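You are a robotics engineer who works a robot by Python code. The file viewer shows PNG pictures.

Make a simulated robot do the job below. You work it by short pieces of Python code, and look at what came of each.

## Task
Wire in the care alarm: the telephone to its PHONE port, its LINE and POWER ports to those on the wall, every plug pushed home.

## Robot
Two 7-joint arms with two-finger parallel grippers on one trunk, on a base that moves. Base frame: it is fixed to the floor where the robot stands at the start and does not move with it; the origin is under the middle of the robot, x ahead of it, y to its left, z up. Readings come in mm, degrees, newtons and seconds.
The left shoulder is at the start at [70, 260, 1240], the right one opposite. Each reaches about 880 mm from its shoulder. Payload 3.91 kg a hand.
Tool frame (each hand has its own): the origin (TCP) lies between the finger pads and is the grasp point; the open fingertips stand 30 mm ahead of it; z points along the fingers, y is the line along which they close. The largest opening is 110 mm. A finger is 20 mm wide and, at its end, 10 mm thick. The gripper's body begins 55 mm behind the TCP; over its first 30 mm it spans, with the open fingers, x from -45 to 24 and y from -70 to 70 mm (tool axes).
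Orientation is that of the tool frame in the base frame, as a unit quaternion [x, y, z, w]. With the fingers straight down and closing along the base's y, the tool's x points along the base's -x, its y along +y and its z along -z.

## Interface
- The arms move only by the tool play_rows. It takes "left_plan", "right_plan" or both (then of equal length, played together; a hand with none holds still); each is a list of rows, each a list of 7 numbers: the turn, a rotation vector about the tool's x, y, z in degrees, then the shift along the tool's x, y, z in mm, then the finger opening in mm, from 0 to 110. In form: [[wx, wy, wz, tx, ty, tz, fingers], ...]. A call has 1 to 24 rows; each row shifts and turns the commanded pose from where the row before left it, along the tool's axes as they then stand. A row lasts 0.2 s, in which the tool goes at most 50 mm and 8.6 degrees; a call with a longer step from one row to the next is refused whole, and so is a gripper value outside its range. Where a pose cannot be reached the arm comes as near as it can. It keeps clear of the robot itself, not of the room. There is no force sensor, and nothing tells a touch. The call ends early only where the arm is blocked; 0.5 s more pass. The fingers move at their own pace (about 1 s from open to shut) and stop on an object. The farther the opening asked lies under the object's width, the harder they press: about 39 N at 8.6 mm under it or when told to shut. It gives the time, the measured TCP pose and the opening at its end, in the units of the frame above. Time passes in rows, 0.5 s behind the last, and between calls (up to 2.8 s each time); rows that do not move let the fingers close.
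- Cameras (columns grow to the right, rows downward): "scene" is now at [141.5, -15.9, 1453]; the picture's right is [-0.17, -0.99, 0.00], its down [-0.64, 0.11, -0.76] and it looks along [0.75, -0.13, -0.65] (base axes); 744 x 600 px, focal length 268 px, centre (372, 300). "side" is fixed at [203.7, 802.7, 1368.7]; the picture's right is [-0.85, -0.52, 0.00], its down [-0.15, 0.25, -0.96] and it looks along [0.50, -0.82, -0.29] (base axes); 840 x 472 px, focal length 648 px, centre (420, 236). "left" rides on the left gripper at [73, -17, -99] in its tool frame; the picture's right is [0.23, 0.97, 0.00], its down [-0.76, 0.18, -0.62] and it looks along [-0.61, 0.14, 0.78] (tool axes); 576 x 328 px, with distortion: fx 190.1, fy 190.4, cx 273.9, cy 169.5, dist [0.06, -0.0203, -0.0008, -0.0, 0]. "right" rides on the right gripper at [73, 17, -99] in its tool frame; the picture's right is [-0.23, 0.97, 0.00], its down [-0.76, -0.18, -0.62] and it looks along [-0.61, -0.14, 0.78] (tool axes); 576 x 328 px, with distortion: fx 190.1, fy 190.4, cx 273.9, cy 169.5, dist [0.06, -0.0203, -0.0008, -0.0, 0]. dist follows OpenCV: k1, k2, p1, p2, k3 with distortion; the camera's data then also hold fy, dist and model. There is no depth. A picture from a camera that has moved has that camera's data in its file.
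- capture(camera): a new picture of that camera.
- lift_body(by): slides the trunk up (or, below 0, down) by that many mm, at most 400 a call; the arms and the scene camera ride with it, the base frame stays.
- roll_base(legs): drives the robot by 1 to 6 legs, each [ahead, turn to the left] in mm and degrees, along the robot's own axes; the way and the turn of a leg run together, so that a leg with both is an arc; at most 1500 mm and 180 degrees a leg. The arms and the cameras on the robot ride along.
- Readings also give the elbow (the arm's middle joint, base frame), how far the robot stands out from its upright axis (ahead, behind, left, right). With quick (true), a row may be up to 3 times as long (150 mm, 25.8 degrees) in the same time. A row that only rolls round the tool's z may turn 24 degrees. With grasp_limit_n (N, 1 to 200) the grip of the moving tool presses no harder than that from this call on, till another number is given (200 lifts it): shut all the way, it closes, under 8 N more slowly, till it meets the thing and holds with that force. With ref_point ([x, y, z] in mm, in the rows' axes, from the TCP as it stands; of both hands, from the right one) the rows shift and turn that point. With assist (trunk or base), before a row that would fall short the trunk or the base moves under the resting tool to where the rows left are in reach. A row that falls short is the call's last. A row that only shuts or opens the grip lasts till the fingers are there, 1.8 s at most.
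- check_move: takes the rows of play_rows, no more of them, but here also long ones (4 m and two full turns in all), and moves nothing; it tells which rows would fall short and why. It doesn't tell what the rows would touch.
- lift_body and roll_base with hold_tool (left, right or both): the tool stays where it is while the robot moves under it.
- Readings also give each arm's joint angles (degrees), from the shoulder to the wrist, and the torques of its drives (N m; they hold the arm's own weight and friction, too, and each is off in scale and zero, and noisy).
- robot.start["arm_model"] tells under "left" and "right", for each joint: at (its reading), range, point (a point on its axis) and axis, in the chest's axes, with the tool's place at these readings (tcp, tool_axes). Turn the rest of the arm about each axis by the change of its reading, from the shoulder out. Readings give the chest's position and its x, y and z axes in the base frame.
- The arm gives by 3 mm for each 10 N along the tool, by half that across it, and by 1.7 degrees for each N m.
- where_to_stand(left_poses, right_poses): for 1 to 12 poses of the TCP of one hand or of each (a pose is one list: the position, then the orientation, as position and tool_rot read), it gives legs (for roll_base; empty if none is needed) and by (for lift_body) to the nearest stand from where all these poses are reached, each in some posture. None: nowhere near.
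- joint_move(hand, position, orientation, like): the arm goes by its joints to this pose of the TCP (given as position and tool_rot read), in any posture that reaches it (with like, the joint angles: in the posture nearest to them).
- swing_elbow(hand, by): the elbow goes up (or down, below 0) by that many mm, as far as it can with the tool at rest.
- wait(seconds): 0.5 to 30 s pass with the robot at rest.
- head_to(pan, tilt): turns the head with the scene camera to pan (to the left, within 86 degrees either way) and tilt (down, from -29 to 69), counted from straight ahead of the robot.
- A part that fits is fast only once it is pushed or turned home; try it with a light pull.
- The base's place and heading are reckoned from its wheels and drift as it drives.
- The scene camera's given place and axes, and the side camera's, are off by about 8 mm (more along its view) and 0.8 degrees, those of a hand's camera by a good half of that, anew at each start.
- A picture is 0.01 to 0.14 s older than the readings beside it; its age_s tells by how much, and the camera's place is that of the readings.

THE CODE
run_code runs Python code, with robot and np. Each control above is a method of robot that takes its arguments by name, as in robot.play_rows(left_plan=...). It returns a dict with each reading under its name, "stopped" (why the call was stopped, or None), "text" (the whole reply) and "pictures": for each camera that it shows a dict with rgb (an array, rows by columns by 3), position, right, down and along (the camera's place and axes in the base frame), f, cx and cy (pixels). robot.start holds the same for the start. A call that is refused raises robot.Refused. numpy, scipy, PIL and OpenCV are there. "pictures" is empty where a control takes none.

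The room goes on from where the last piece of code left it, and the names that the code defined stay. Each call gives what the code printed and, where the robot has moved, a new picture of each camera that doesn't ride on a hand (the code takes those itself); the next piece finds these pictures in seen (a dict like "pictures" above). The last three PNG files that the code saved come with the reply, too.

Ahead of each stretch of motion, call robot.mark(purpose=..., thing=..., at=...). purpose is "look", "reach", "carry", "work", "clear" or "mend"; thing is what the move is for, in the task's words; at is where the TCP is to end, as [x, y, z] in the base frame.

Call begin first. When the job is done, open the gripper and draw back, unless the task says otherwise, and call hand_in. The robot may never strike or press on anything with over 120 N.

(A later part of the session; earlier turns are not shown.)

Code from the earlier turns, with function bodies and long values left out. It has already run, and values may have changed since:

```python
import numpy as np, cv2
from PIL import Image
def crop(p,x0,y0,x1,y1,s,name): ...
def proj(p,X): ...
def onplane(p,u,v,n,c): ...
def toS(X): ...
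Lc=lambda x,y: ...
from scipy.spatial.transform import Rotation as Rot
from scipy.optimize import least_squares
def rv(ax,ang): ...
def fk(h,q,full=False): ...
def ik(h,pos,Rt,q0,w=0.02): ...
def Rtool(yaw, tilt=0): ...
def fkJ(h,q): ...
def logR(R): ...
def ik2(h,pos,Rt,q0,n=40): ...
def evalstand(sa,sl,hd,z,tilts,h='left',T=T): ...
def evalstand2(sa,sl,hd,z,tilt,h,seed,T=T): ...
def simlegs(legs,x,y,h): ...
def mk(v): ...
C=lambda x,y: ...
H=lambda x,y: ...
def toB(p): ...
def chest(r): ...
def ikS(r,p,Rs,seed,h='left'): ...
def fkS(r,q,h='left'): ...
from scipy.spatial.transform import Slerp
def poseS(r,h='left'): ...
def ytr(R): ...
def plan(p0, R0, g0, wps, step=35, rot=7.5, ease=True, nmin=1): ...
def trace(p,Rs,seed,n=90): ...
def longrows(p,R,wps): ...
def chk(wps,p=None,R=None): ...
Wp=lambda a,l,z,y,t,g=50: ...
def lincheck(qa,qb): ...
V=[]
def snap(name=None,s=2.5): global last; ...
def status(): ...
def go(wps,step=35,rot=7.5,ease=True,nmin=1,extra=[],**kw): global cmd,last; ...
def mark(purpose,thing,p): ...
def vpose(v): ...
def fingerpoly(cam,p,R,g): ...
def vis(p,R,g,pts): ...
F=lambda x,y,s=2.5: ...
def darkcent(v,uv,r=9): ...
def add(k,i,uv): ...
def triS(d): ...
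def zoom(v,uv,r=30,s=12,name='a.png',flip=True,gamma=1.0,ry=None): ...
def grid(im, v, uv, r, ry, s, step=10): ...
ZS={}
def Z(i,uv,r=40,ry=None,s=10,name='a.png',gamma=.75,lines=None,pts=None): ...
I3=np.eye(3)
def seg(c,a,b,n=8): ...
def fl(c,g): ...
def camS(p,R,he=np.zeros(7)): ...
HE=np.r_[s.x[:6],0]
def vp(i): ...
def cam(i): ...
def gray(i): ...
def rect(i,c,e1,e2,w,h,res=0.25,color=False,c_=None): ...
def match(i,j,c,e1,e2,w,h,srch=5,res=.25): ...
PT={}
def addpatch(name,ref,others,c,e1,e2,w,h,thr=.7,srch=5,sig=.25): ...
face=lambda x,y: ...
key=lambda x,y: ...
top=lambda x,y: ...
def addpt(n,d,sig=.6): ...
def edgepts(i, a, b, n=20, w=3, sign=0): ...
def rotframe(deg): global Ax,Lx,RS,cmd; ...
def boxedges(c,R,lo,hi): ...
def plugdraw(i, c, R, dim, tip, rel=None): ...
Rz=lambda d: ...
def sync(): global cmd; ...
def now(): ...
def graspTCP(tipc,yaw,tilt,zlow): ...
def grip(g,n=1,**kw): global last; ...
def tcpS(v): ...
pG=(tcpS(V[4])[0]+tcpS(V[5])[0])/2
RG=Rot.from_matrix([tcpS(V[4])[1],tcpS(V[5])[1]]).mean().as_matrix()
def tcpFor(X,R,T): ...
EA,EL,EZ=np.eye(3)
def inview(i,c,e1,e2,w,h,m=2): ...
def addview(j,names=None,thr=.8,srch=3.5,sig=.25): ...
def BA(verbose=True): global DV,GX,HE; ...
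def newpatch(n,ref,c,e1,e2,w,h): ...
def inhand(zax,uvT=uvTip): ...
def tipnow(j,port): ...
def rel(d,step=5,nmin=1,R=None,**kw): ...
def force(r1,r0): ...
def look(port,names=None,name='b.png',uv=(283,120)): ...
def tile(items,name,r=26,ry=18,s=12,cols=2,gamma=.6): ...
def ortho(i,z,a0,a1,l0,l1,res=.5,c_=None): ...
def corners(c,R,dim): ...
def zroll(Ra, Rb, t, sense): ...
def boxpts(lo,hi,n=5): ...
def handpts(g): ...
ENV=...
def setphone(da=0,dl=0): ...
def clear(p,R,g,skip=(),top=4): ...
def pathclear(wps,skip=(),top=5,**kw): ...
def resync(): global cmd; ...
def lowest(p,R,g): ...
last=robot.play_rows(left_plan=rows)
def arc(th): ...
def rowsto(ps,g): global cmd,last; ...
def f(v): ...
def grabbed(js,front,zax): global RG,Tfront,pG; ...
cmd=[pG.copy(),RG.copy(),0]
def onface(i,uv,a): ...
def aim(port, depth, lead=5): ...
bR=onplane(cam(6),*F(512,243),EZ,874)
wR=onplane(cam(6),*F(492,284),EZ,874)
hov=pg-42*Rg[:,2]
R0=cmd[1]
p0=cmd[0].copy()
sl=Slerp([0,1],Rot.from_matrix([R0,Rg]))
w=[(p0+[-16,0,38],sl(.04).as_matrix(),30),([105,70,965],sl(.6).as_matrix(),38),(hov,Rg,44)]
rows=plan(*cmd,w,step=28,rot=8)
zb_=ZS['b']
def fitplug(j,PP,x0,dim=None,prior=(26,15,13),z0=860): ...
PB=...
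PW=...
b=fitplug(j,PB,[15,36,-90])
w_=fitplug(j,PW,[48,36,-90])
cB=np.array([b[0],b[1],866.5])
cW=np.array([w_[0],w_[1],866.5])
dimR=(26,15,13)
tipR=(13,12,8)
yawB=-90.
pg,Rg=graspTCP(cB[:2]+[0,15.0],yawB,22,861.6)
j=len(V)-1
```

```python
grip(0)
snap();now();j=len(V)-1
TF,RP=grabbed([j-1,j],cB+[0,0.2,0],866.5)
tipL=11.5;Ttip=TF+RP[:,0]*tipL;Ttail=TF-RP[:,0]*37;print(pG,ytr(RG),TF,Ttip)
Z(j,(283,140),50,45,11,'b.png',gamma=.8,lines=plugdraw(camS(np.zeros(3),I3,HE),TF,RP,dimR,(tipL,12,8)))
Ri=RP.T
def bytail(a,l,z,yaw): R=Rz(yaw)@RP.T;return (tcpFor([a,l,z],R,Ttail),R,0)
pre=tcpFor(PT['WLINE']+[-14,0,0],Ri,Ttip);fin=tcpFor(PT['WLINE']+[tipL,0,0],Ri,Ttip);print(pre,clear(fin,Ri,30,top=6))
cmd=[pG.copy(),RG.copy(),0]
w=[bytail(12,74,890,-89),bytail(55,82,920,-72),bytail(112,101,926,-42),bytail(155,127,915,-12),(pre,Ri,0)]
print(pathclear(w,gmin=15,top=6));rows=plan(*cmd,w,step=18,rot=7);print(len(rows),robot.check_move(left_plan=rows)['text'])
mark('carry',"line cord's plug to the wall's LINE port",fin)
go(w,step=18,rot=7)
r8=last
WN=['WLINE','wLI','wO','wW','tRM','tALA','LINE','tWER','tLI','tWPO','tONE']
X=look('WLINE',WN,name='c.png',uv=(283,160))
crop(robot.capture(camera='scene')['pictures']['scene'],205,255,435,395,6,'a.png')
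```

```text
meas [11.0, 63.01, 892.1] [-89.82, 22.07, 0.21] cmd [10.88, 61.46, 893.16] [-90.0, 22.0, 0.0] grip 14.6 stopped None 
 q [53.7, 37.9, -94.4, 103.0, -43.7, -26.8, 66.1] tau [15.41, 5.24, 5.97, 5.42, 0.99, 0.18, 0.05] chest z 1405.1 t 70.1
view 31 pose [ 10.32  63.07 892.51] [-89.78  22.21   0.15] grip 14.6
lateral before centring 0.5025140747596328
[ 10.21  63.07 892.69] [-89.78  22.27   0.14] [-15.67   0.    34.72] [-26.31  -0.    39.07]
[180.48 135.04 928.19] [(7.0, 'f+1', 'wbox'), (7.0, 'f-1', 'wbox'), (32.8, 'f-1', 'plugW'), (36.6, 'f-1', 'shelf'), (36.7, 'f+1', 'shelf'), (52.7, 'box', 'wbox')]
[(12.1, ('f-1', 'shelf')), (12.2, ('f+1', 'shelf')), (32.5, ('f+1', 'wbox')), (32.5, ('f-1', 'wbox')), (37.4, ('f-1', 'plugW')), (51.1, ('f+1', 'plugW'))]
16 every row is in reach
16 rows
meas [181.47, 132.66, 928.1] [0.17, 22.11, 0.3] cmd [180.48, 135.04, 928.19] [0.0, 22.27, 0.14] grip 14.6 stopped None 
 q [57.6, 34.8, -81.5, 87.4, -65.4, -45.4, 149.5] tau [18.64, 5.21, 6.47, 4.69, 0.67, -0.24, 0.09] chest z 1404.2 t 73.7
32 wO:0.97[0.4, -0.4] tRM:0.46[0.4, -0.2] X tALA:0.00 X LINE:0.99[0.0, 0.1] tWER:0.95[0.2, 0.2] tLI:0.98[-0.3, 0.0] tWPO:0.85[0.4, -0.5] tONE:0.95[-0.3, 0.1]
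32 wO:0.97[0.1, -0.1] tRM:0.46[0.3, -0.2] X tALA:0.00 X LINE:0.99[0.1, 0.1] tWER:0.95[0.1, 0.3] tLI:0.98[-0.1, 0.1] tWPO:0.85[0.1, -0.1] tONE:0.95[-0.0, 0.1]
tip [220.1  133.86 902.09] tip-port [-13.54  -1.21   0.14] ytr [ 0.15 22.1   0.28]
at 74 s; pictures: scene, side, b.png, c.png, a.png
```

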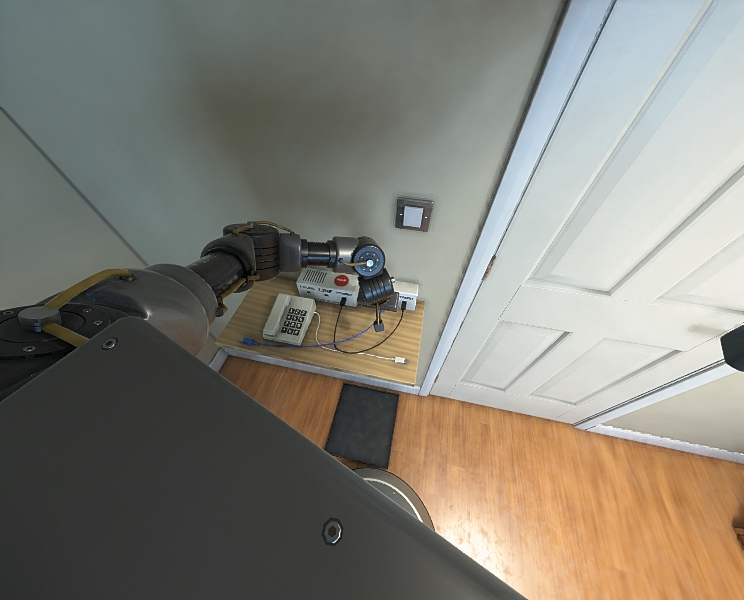

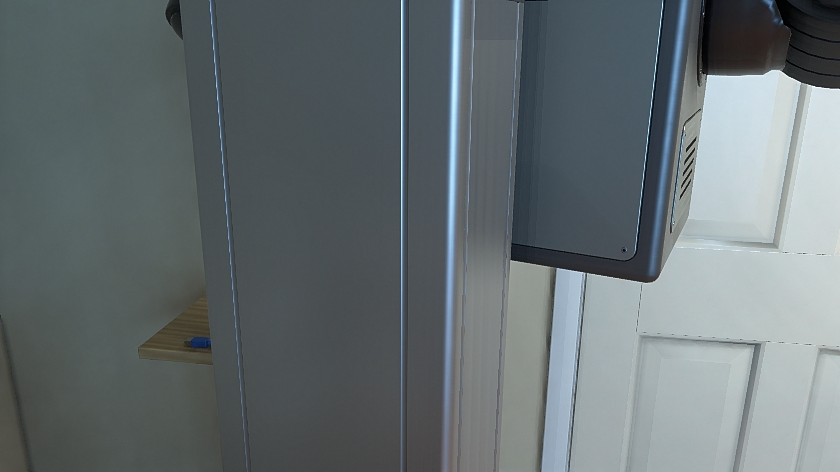

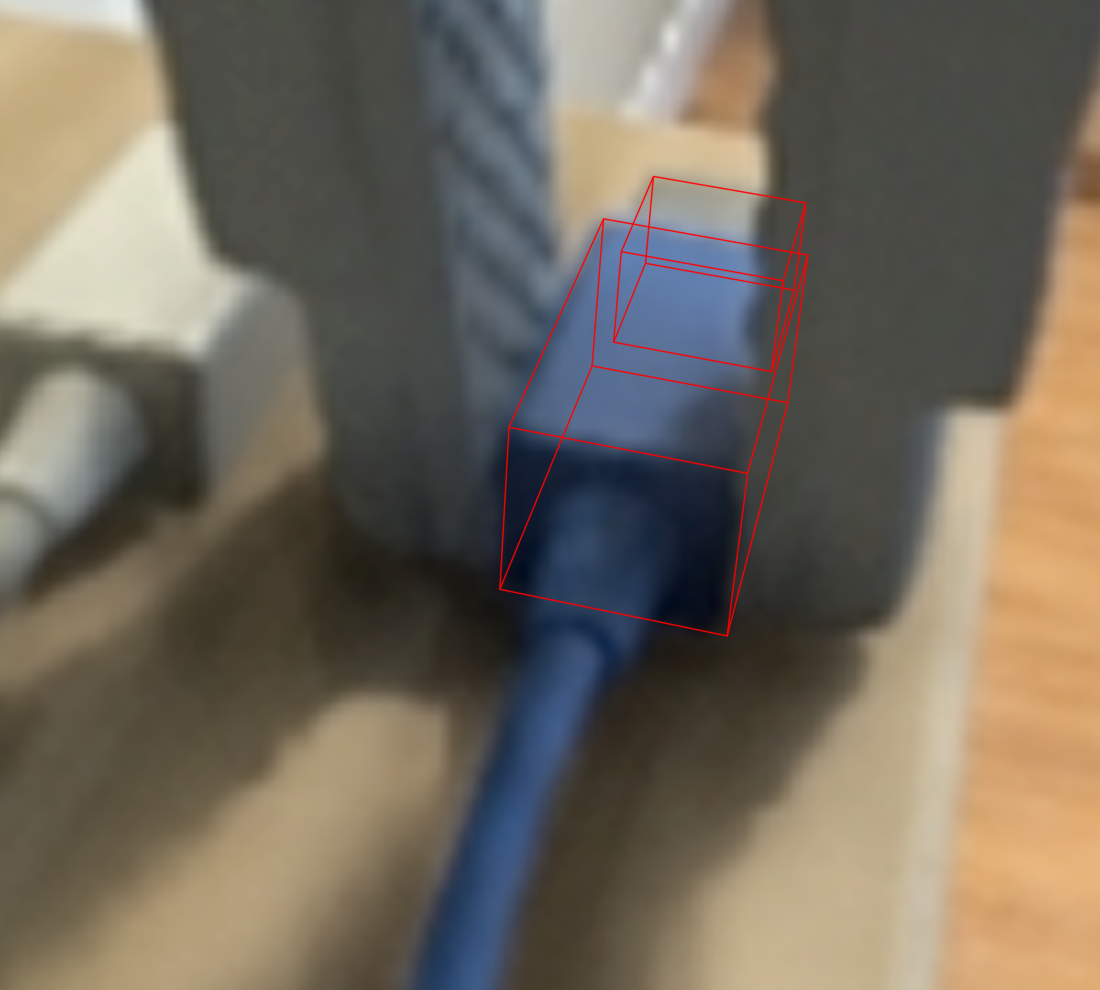

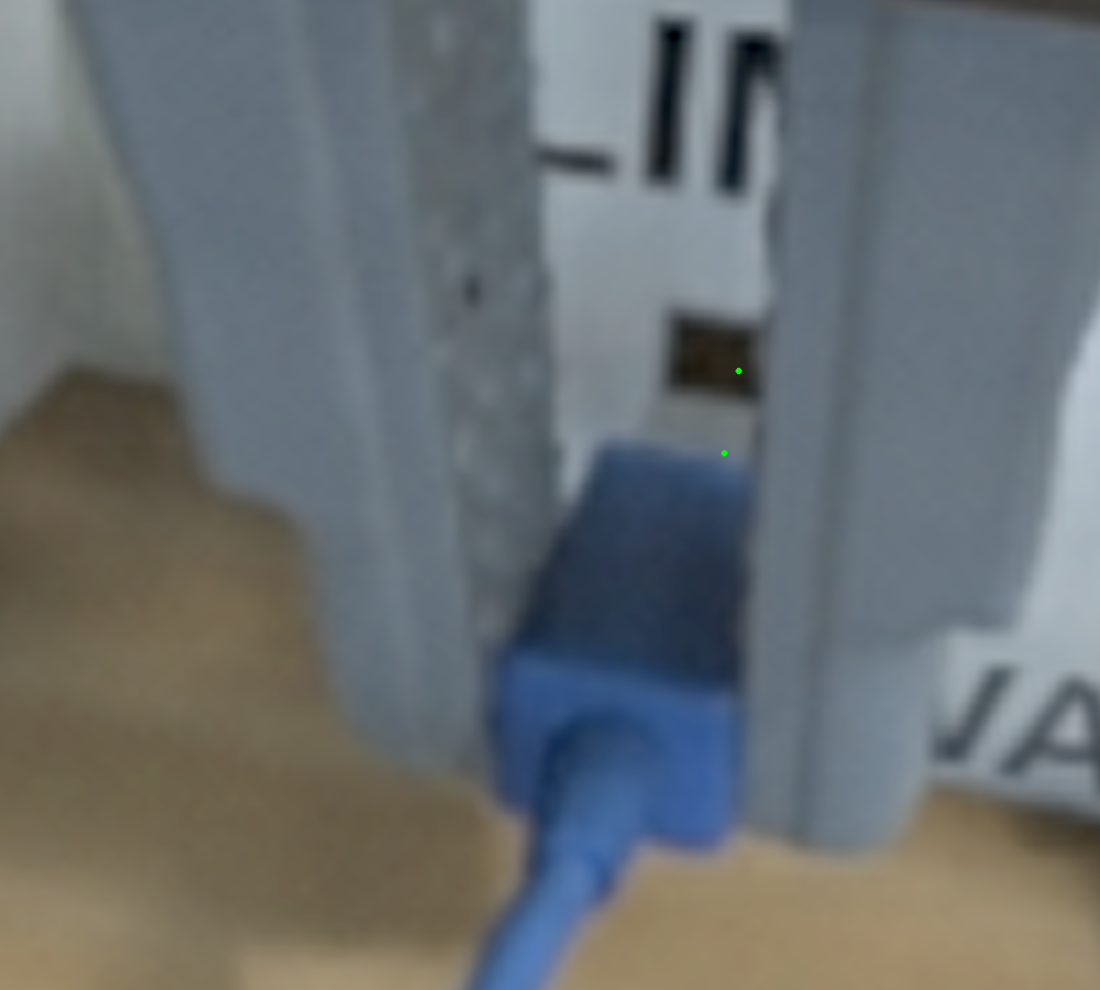

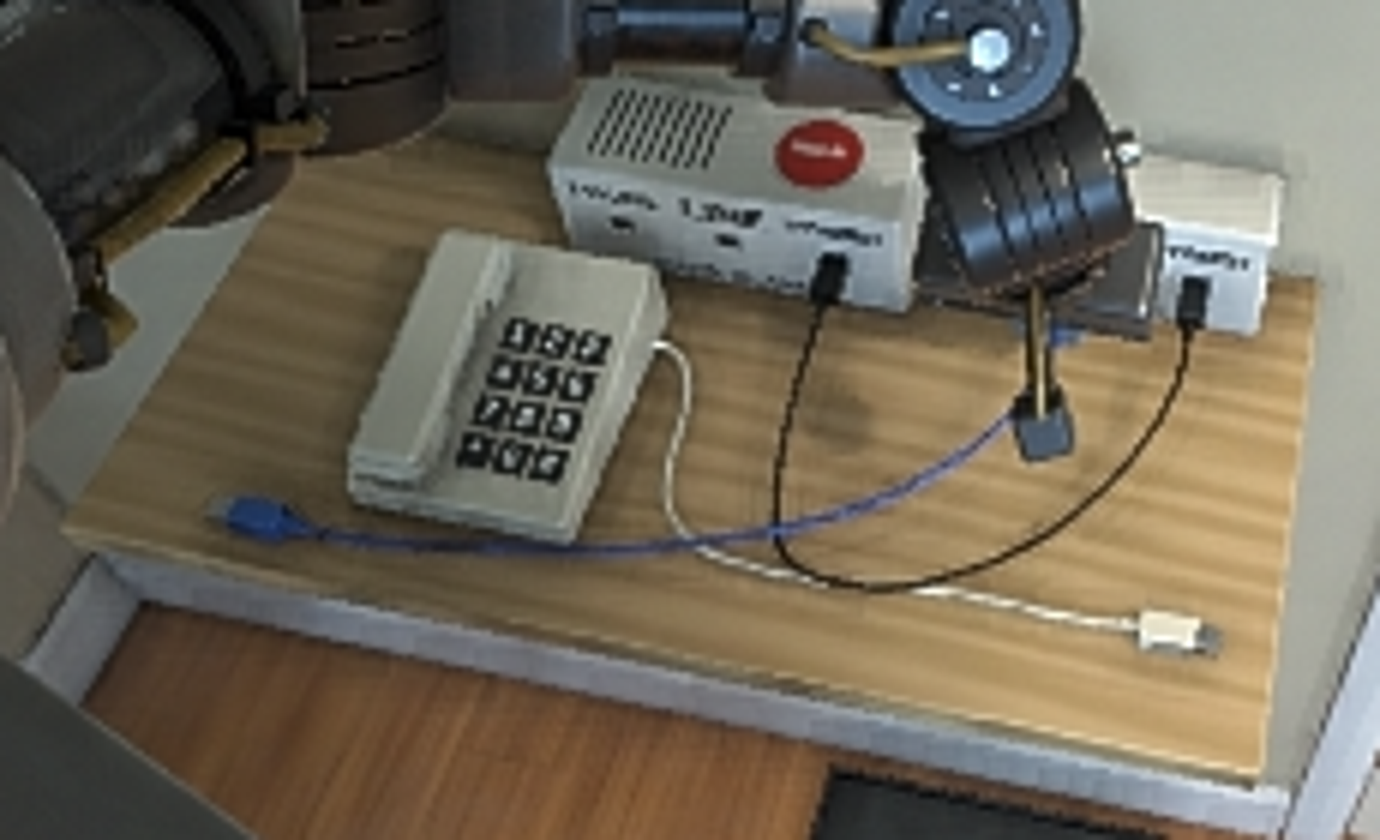

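```python
WN=['wO','LINE','tWER','tLI','tWPO','tONE']
j=len(V)-1
newpatch('wI',j,onface(j,ZS['c'](670,100),233.8),-EL,-EZ,3.5,9.5)
for jj in(1,24,25,26,27,28): addview(jj,['wI'])
WN.append('wI');BA(False);tipnow(j,'WLINE')
pn,Rn=aim('WLINE',5)
mark('work',"line cord's plug into the wall's LINE port",pn+[6,0,0])
go([(pn+[-10,0,-.2],Rn,0),(pn+[0,0,-.2],Rn,0)],step=4,ease=False)
print('F',force(last,r8))
X=look('WLINE',WN,name='c.png',uv=(283,160))
```

```text
1 wI:0.97[-0.3, 0.0]
24 wI:0.99[-0.2, 0.0]
25 wI:0.99[-0.2, -0.0]
26 wI:0.99[-0.2, -0.1]
27 wI:0.99[-0.1, 0.0]
28 wI:0.99[-0.2, -0.0]
tip [220.11 133.9  902.09] tip-port [-13.52  -1.17   0.13] ytr [ 0.15 22.1   0.28]
5 rows
meas [198.66, 135.87, 927.0] [-0.01, 21.93, 0.37] cmd [198.92, 136.37, 927.74] [-0.15, 22.44, -0.0] grip 14.6 stopped None 
 q [58.9, 34.4, -82.6, 83.3, -62.7, -42.8, 145.7] tau [20.96, 5.47, 7.27, 2.92, 1.05, -0.63, 0.1] chest z 1404.8 t 75.1
F [ 3.88 -0.17 -0.96]
33 wO:0.97[-0.9, -0.3] LINE:0.99[-1.4, -0.2] tWER:0.94[-1.0, -0.1] tLI:0.97[-1.4, -0.2] tWPO:0.83[-0.9, -0.4] tONE:0.95[-1.5, -0.2] wI:0.97[-0.9, -0.3]
33 wO:0.98[-0.1, -0.0] LINE:0.99[-0.1, 0.0] tWER:0.94[0.0, 0.2] tLI:0.98[-0.1, 0.1] tWPO:0.84[0.0, -0.1] wI:0.97[-0.0, 0.0]
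tip [237.17 135.13 900.8 ] tip-port [ 3.58  0.01 -1.27] ytr [-0.05 21.88  0.32]
at 75 s; pictures: scene, side, c.png
```

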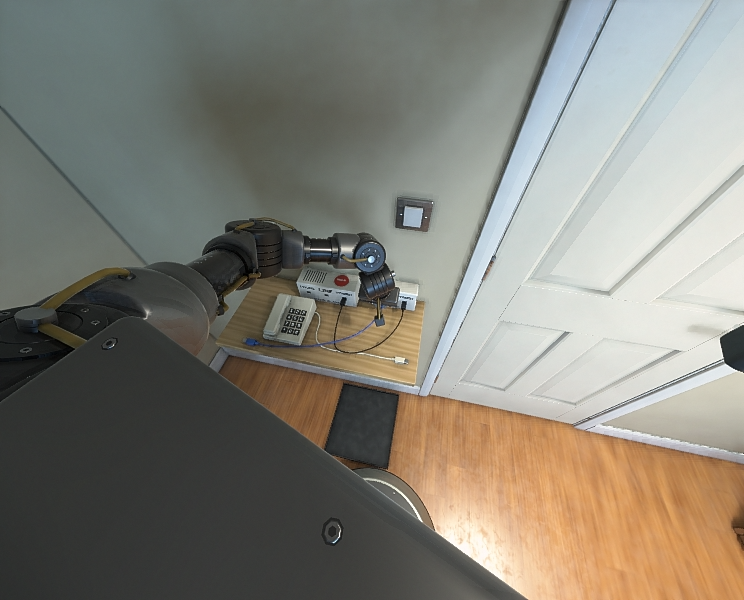

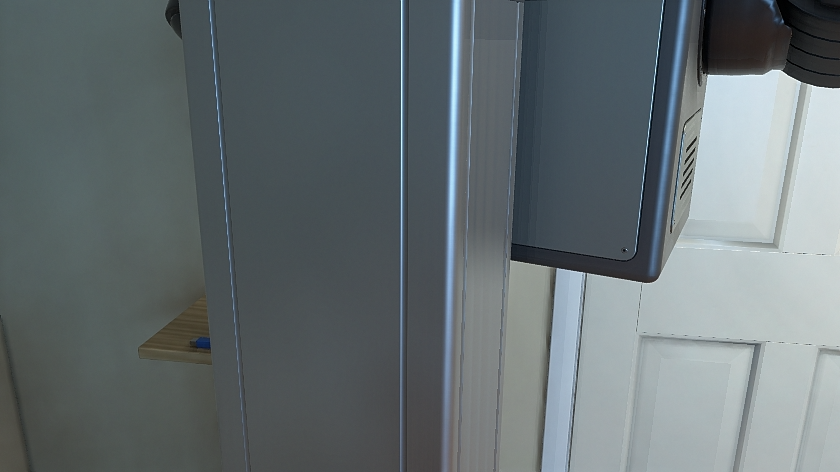

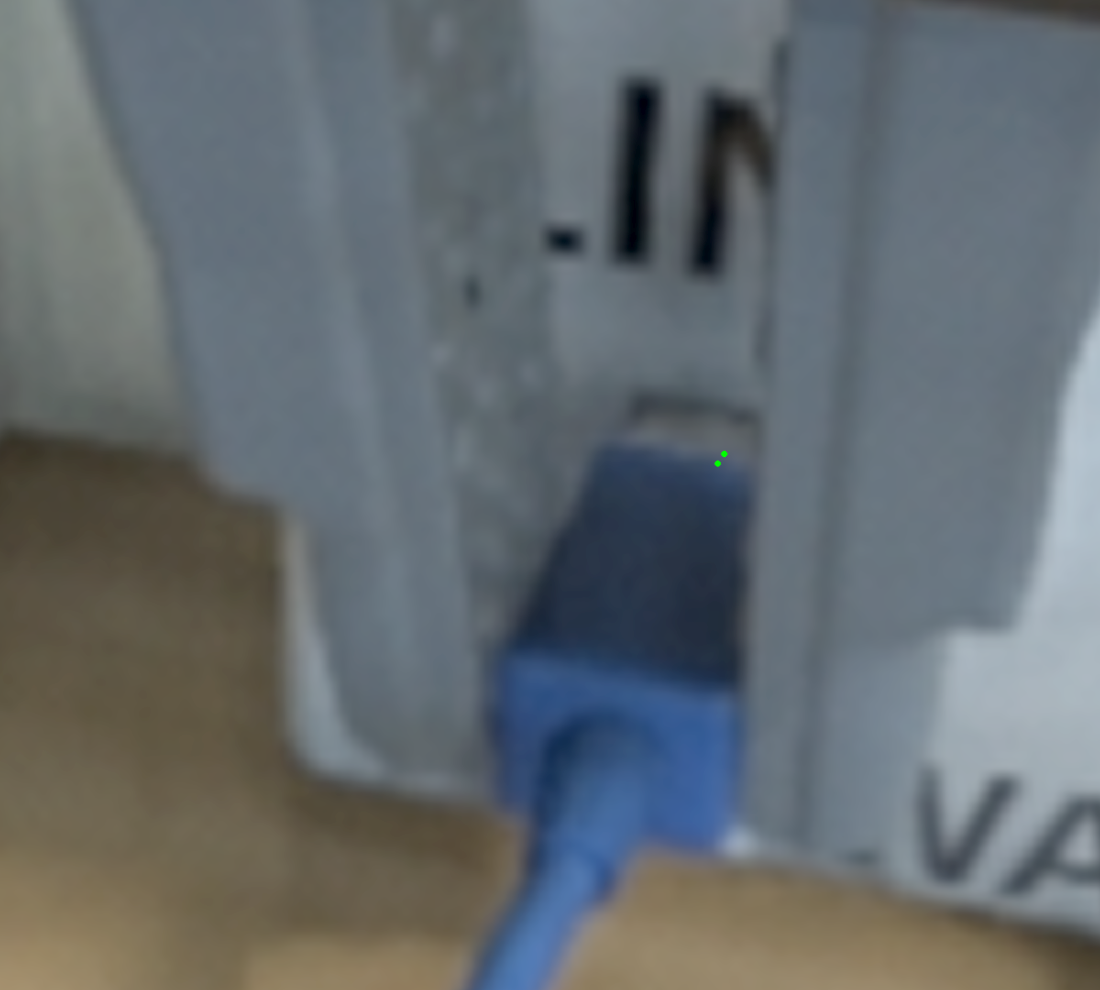

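```python
rel([17.5,0,0.7],step=3)
print('F',force(last,r8))
X=look('WLINE',WN,name='c.png',uv=(283,160))
```

```text
6 rows
meas [208.0, 136.02, 927.1] [-0.39, 21.38, 0.2] cmd [216.42, 136.37, 928.44] [-0.15, 22.44, -0.0] grip 14.6 stopped None 
 q [59.4, 33.8, -82.4, 80.2, -61.6, -40.8, 142.8] tau [28.57, 7.85, 10.75, 0.97, 3.33, -2.63, 0.0] chest z 1403.5 t 76.5
F [17.07 -1.83  0.77]
34 wO:0.97[-1.1, 0.3] LINE:0.99[-0.3, 0.4] tWER:0.94[-0.3, 0.6] tLI:0.98[-0.2, 0.6] tWPO:0.83[-1.0, 0.2]
34 wO:0.97[-0.1, -0.0] LINE:0.98[-0.0, 0.1] tWER:0.94[0.1, 0.2] tLI:0.98[-0.0, 0.1] tWPO:0.83[-0.0, -0.1]
tip [246.53 134.84 900.6 ] tip-port [12.96 -0.31 -1.55] ytr [-0.34 21.41  0.24]
at 76 s; pictures: scene, side, c.png
```

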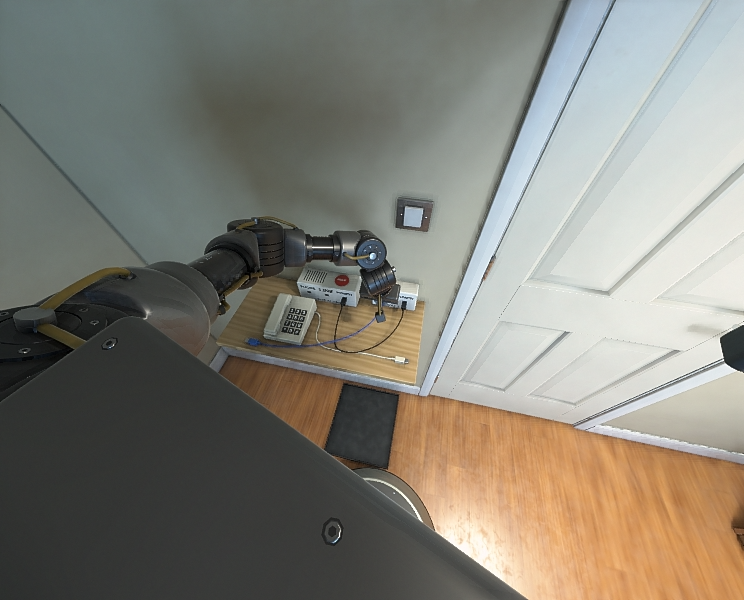

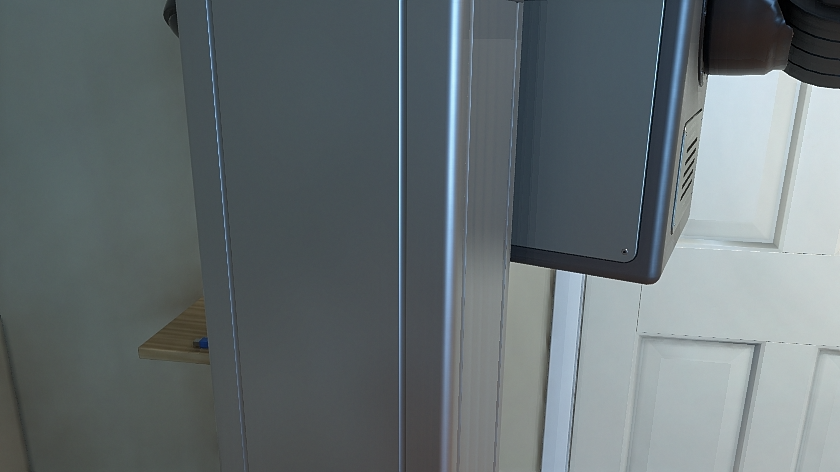

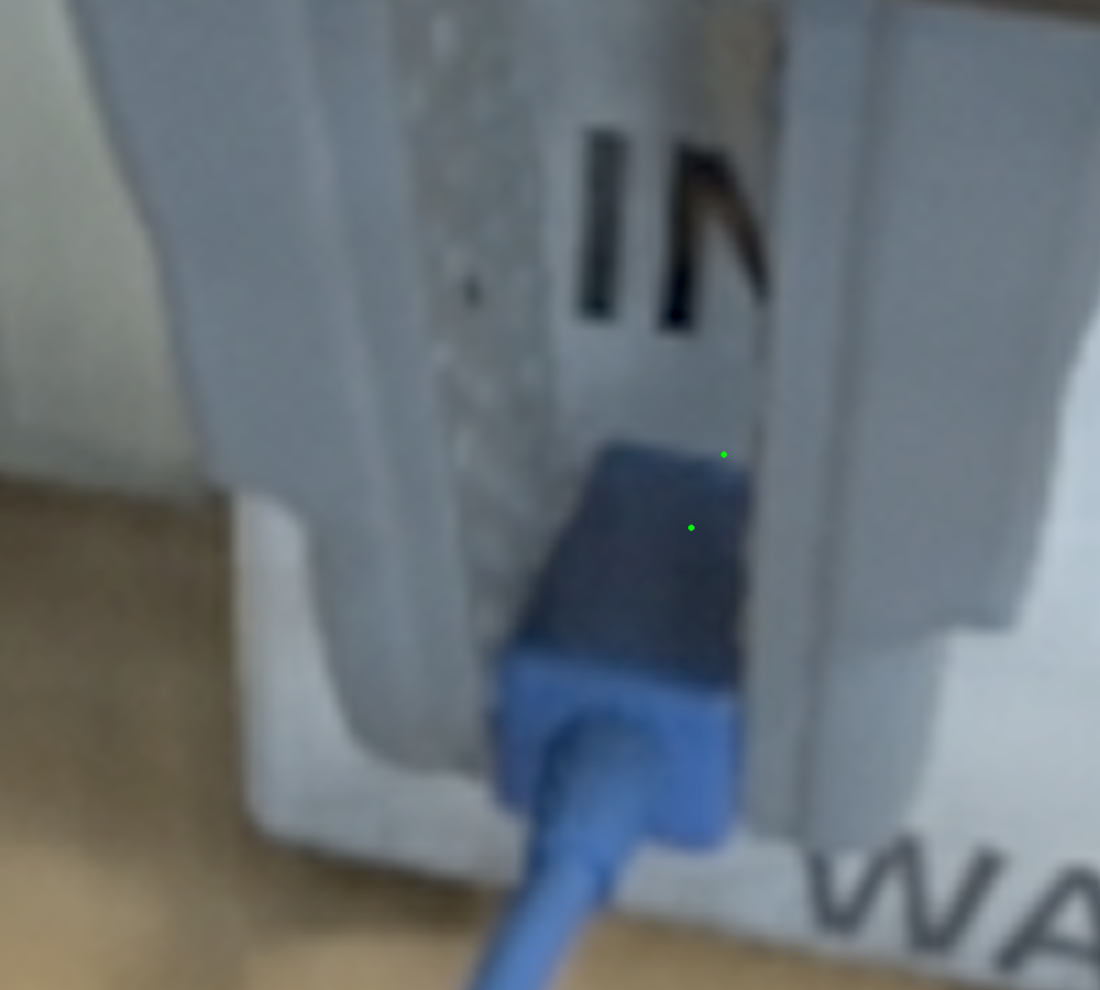

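```python
rel([-13.3,0,-0.6],step=4)
print('F',force(last,r8))
X=look('WLINE',WN,name='c.png',uv=(283,160))
sc=robot.capture(camera='scene')['pictures']['scene'];crop(sc,205,255,435,395,6,'a.png')
Image.fromarray(V[-1]['rgb'][::-1,::-1]).resize((1440,820),Image.BICUBIC).save('b.png')
```

```text
4 rows
meas [206.85, 133.78, 925.6] [-0.17, 22.5, 0.22] cmd [203.12, 136.37, 927.84] [-0.15, 22.44, -0.0] grip 14.6 stopped None 
 q [58.9, 34.3, -82.3, 82.4, -61.5, -42.9, 144.1] tau [19.03, 4.42, 5.83, 5.82, 0.48, 0.34, 0.09] chest z 1405.4 t 77.4
F [-3.63 -0.63  2.06]
35 wO:0.98[1.0, 1.1] LINE:0.98[0.7, 1.1] tWER:0.94[0.8, 1.3] tLI:0.98[0.7, 1.1] tWPO:0.83[1.1, 1.0]
35 wO:0.98[0.0, 0.1] LINE:0.98[0.0, 0.0] tWER:0.93[0.1, 0.3] tLI:0.98[-0.0, 0.1] tWPO:0.83[0.1, -0.0]
tip [246.4  134.68 900.68] tip-port [12.8  -0.41 -1.33] ytr [-0.06 22.52  0.2 ]
at 77 s; pictures: scene, side, c.png, a.png, b.png
```

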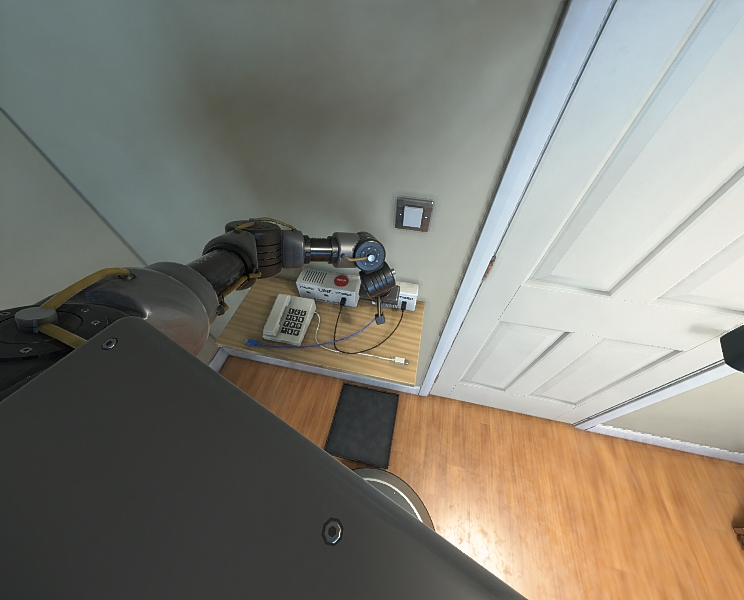

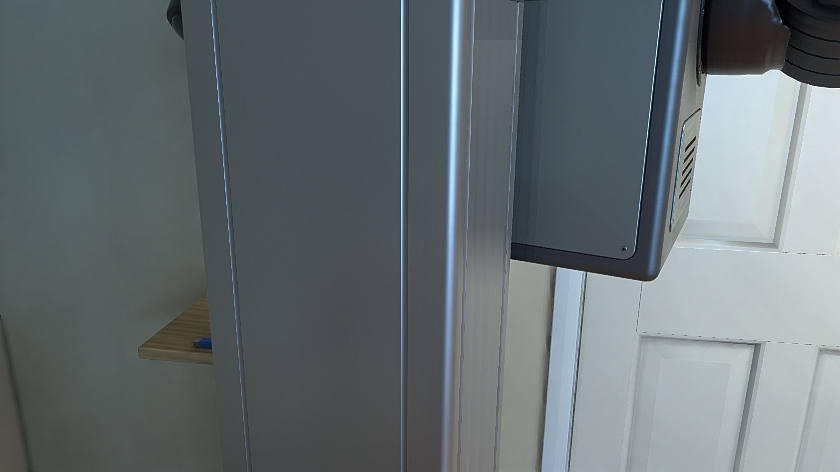

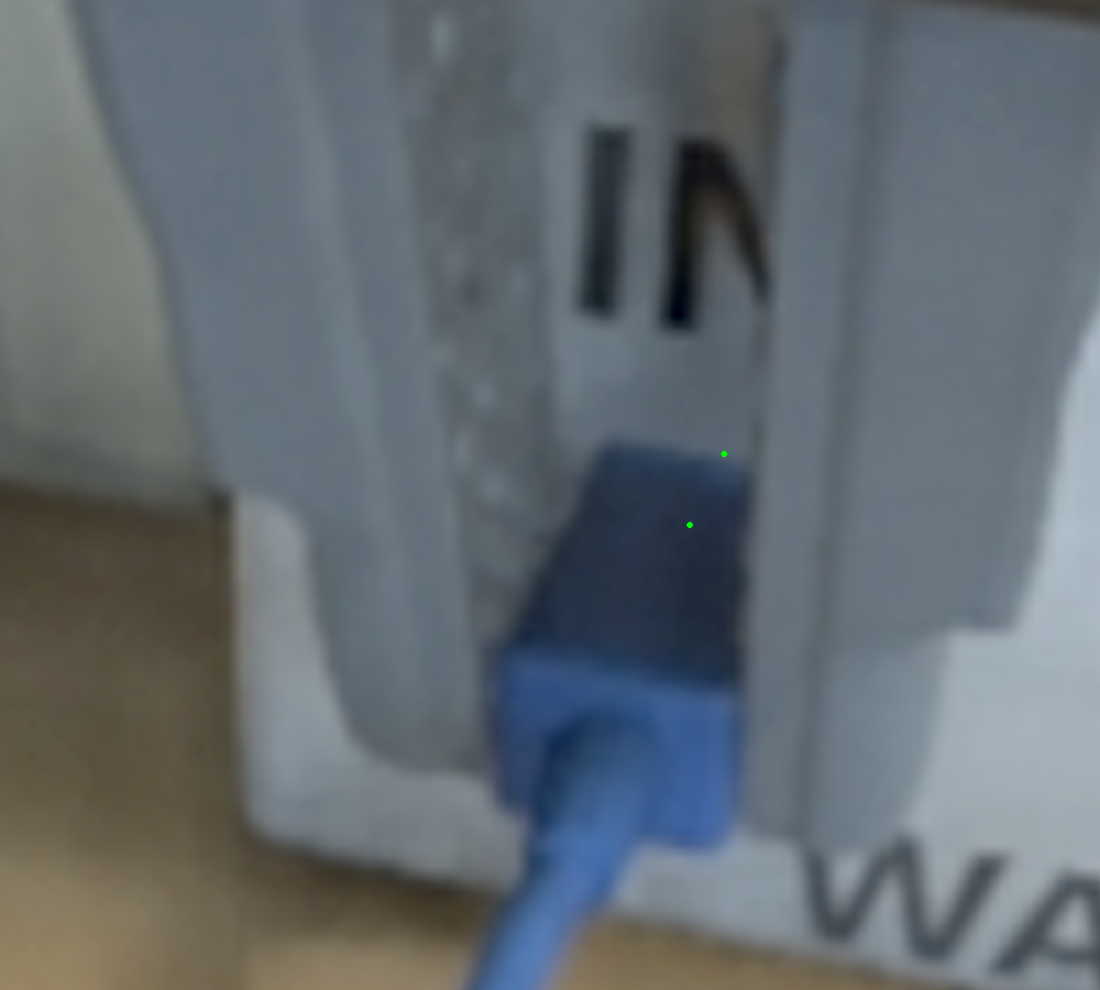

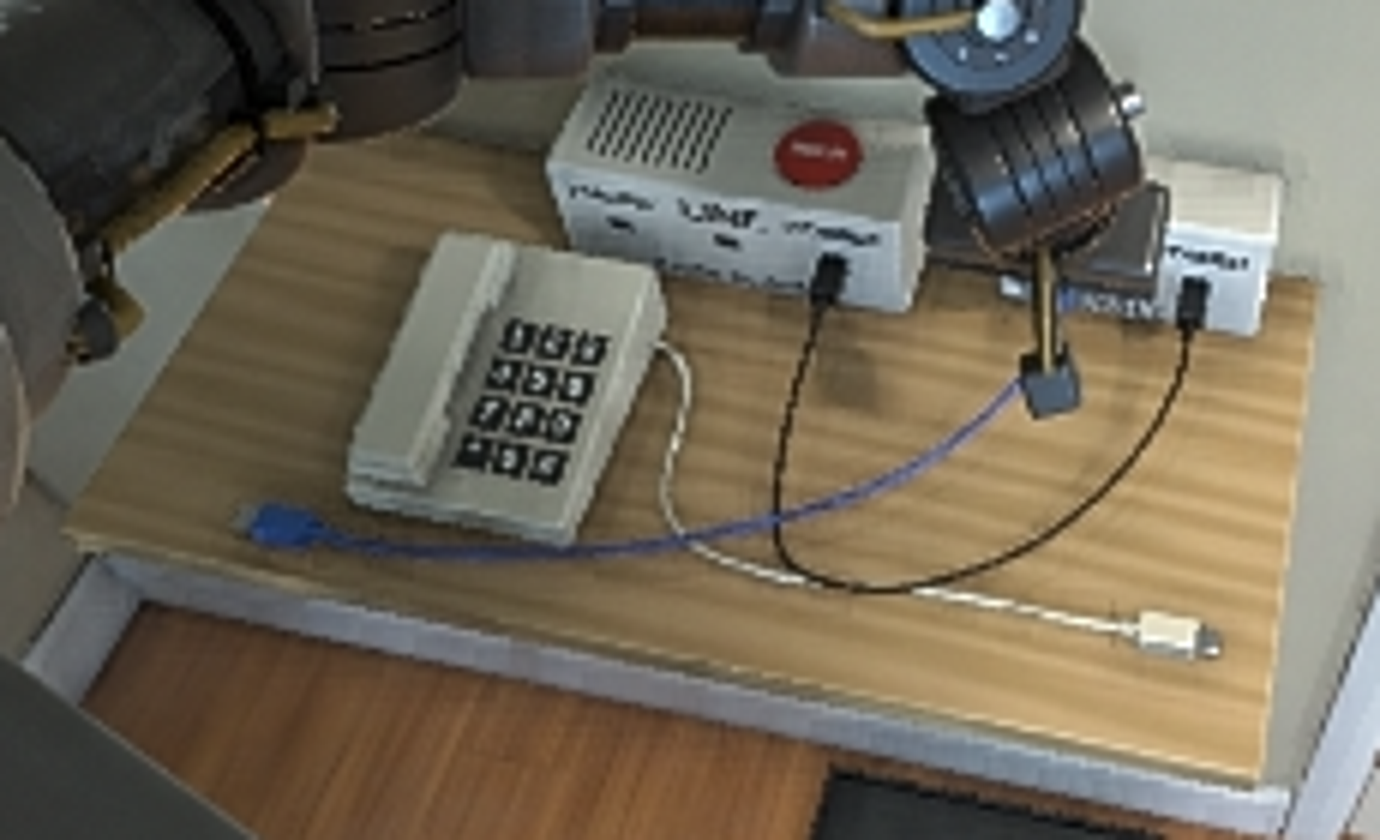

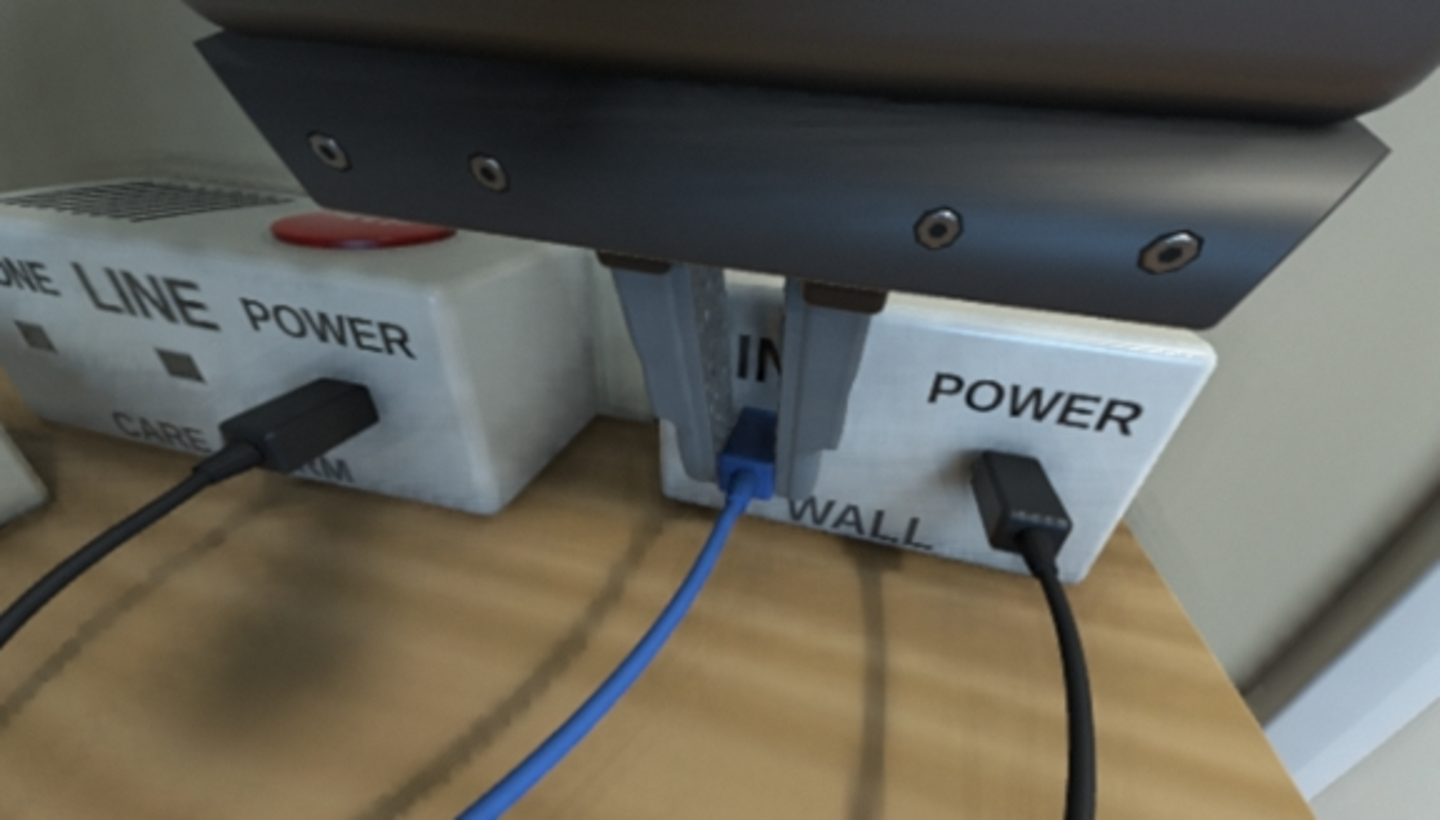

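```python
ENV['plugWL']=([197,127,895],[233,143,909])
mark('clear',"line cord's plug in the wall's LINE port",cmd[0]+[-12,0,40])
go([(cmd[0]+[3.3,-1.2,-.5],cmd[1],30)],step=4,extra=[[0,0,0,0,0,0,30]])
pg,Rg=graspTCP([12,496],-90,-19,861.5);hov=pg+[-3,3,50]
R0=cmd[1];p0=cmd[0].copy();sl=Slerp([0,1],Rot.from_matrix([R0,Rg]))
w=[(p0+[-17,2,40],sl(.05).as_matrix(),30),([110,270,990],sl(.5).as_matrix(),38),([30,440,980],sl(.88).as_matrix(),42),(hov,Rg,44)]
print(pathclear(w,top=8));rows=plan(*cmd,w,step=34,rot=8);print(len(rows),robot.check_move(left_plan=rows)['text'])
mark('reach',"line cord's plug for the care alarm",pg)
go(w,step=34,rot=8)
snap('a.png');now();j=len(V)-1
Z(j,(283,150),50,45,11,'b.png',gamma=.8)
```

```text
2 rows
meas [207.06, 132.64, 928.0] [-0.07, 22.03, 0.03] cmd [206.42, 135.17, 927.34] [-0.15, 22.44, -0.0] grip 30.1 stopped None 
 q [59.0, 34.0, -82.0, 81.5, -61.7, -42.2, 143.8] tau [20.04, 5.26, 6.21, 4.13, 0.58, -0.27, 0.06] chest z 1404.5 t 78.0
[(6.5, ('f-1', 'plugWL')), (7.4, ('f+1', 'plugWL')), (9.8, ('f+1', 'wbox')), (10.6, ('f-1', 'wbox')), (19.5, ('f+1', 'hs0')), (19.6, ('f+1', 'hs1')), (31.5, ('f+1', 'hs2')), (32.5, ('f+1', 'ph1'))]
16 every row is in reach
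16 rows
meas [11.22, 489.06, 944.8] [-90.05, -19.09, -0.2] cmd [9.0, 489.23, 943.12] [-90.0, -19.0, 0.0] grip 42.8 stopped None 
 q [73.5, 73.1, -118.4, 109.6, -65.4, -29.5, 56.5] tau [9.53, 7.59, 4.06, 3.35, -0.45, -0.19, 0.13] chest z 1402.4 t 81.6
view 36 pose [ 10.85 489.56 944.75] [-90.03 -19.02  -0.21] grip 42.8
at 82 s; pictures: scene, side, a.png, b.png
```

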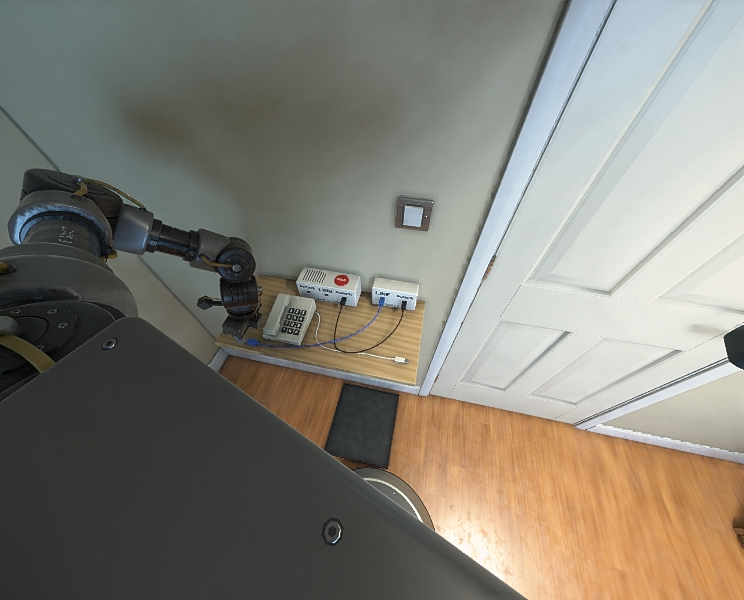

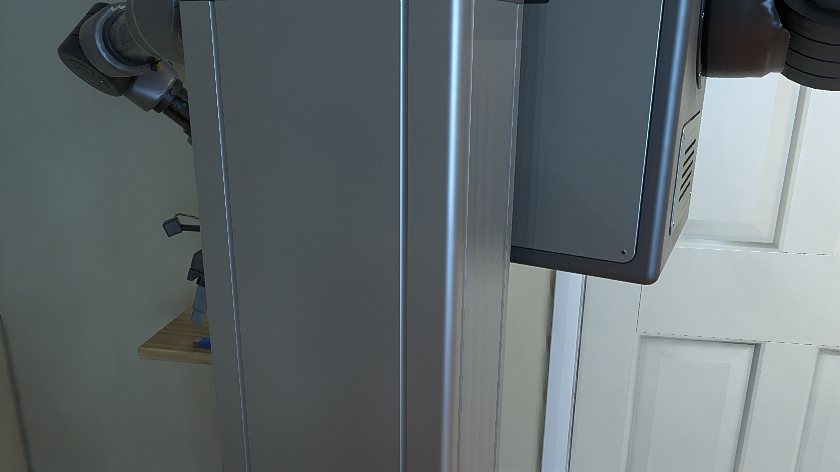

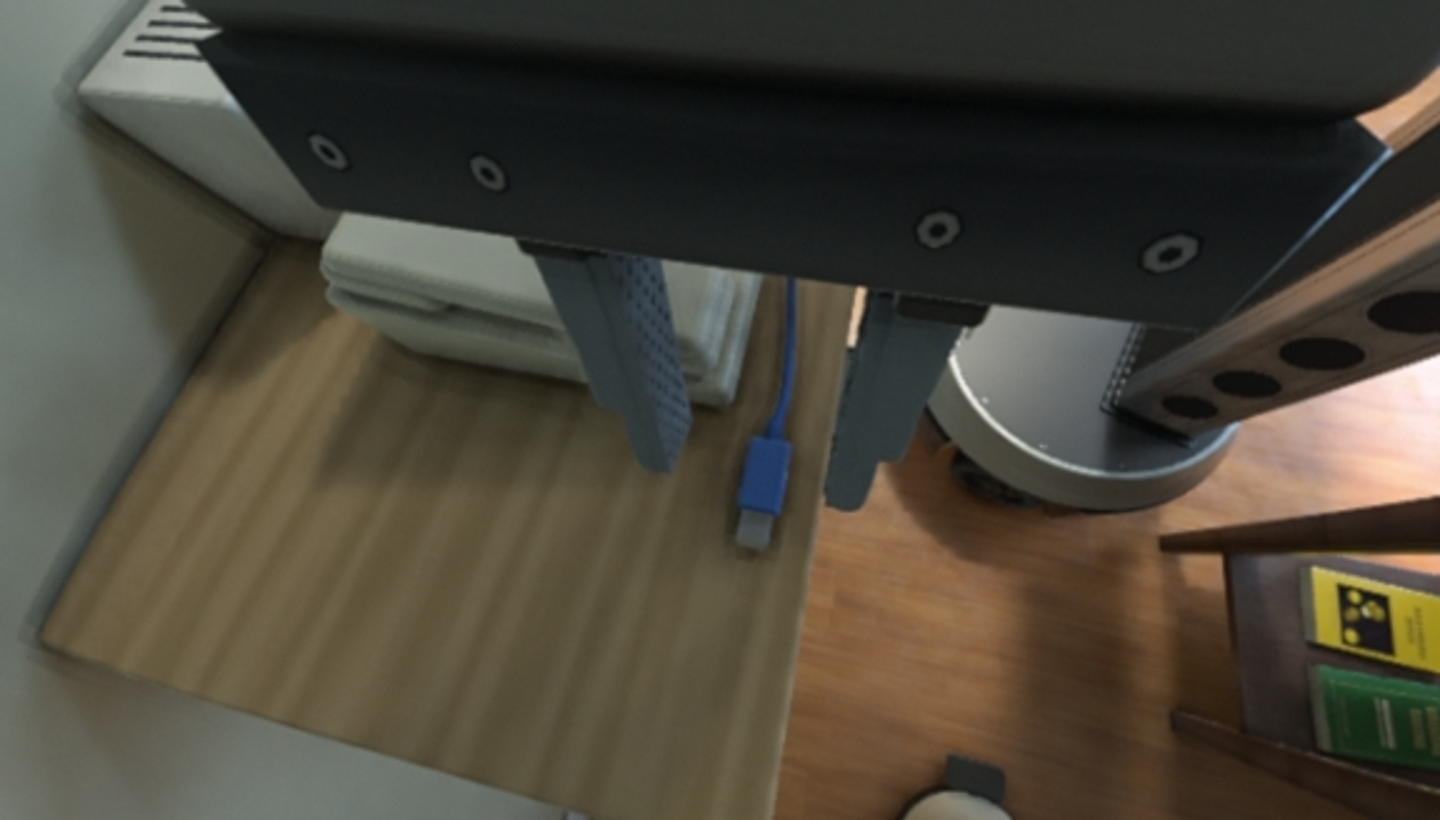

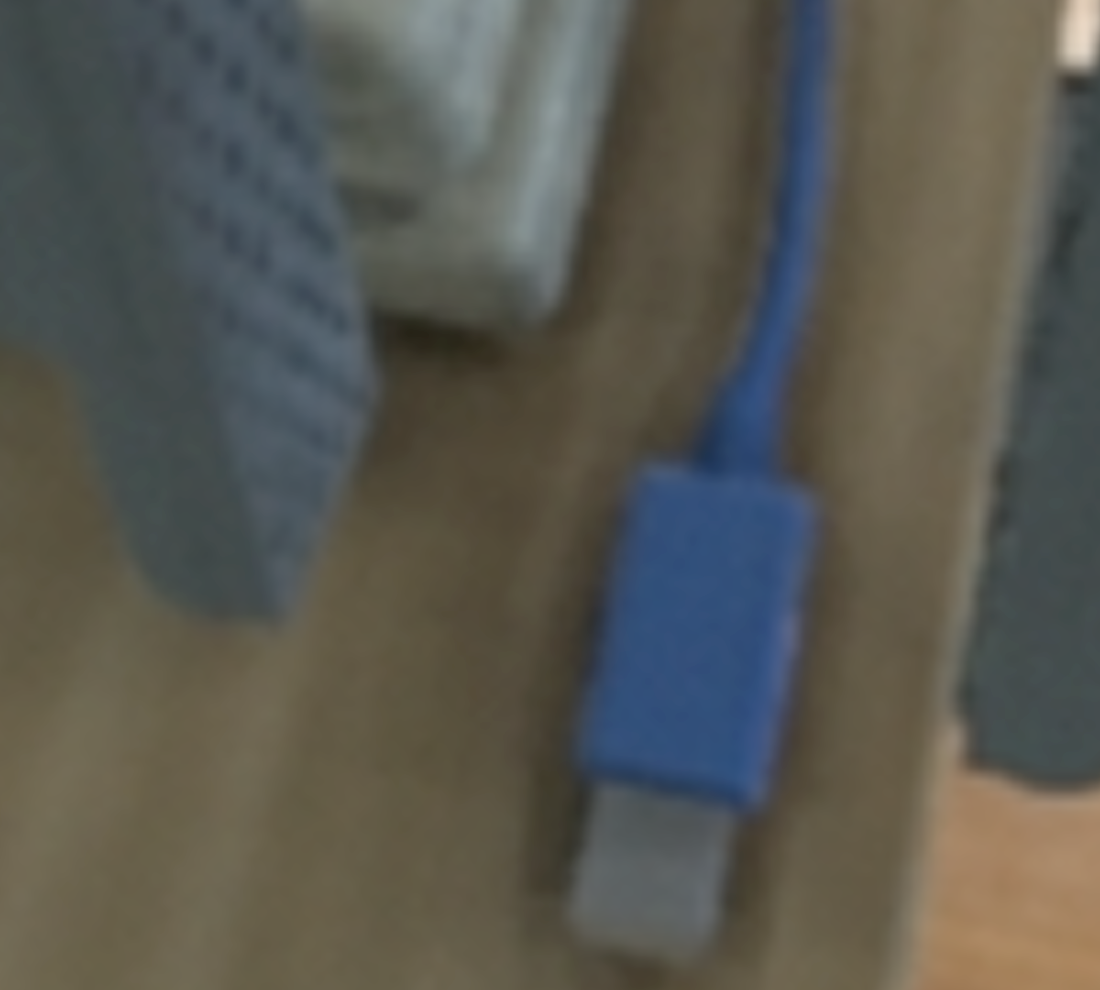

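```python
zb_=ZS['b'];j=len(V)-1
PB=[((-1,-1,1),zb_(637,460)),((-1,1,1),zb_(812,487)),((0,-1,1),zb_(578,765)),((0,1,1),zb_(757,797))]
b=fitplug(j,PB,[12,510,90],dim=(26,15,13.6));cB=np.array([b[0],b[1],867.]);yawB=b[2]
print('phone corner',onplane(cam(j),*zb_(553,322),EZ,862),onplane(cam(j),*zb_(520,262),EZ,882),'handset',onplane(cam(j),*zb_(435,80),EZ,903))
Z(j,(283,150),50,45,11,'b.png',gamma=.8,lines=plugdraw(j,cB,Rz(yawB),dimR,(12,12,8)))
ua=np.array([np.cos(np.radians(yawB)),np.sin(np.radians(yawB))])
for t in(-19,-22):
    pg,Rg=graspTCP(cB[:2]-14.5*ua,yawB-180,t,861.8);print(pg,clear(pg,Rg,25,top=6))
```

```text
[ 10.34 508.02  91.17  26.    15.    13.  ] 5.24
phone corner [ 31.28 466.84 862.  ] [ 31.66 468.   882.  ] handset [ 37.56 461.02 903.  ]
[ 10.84 483.76 893.42] [(1.5, 'f+1', 'hs0'), (1.8, 'f+1', 'shelf'), (1.8, 'f-1', 'shelf'), (6.2, 'f+1', 'ph0'), (13.3, 'f+1', 'hs1'), (14.4, 'f+1', 'ph1')]
[ 10.87 482.28 893.36] [(-0.1, 'f+1', 'hs0'), (1.8, 'f+1', 'shelf'), (1.8, 'f-1', 'shelf'), (5.0, 'f+1', 'ph0'), (13.3, 'f+1', 'hs1'), (13.9, 'f+1', 'ph1')]
at 82 s; pictures: b.png
```

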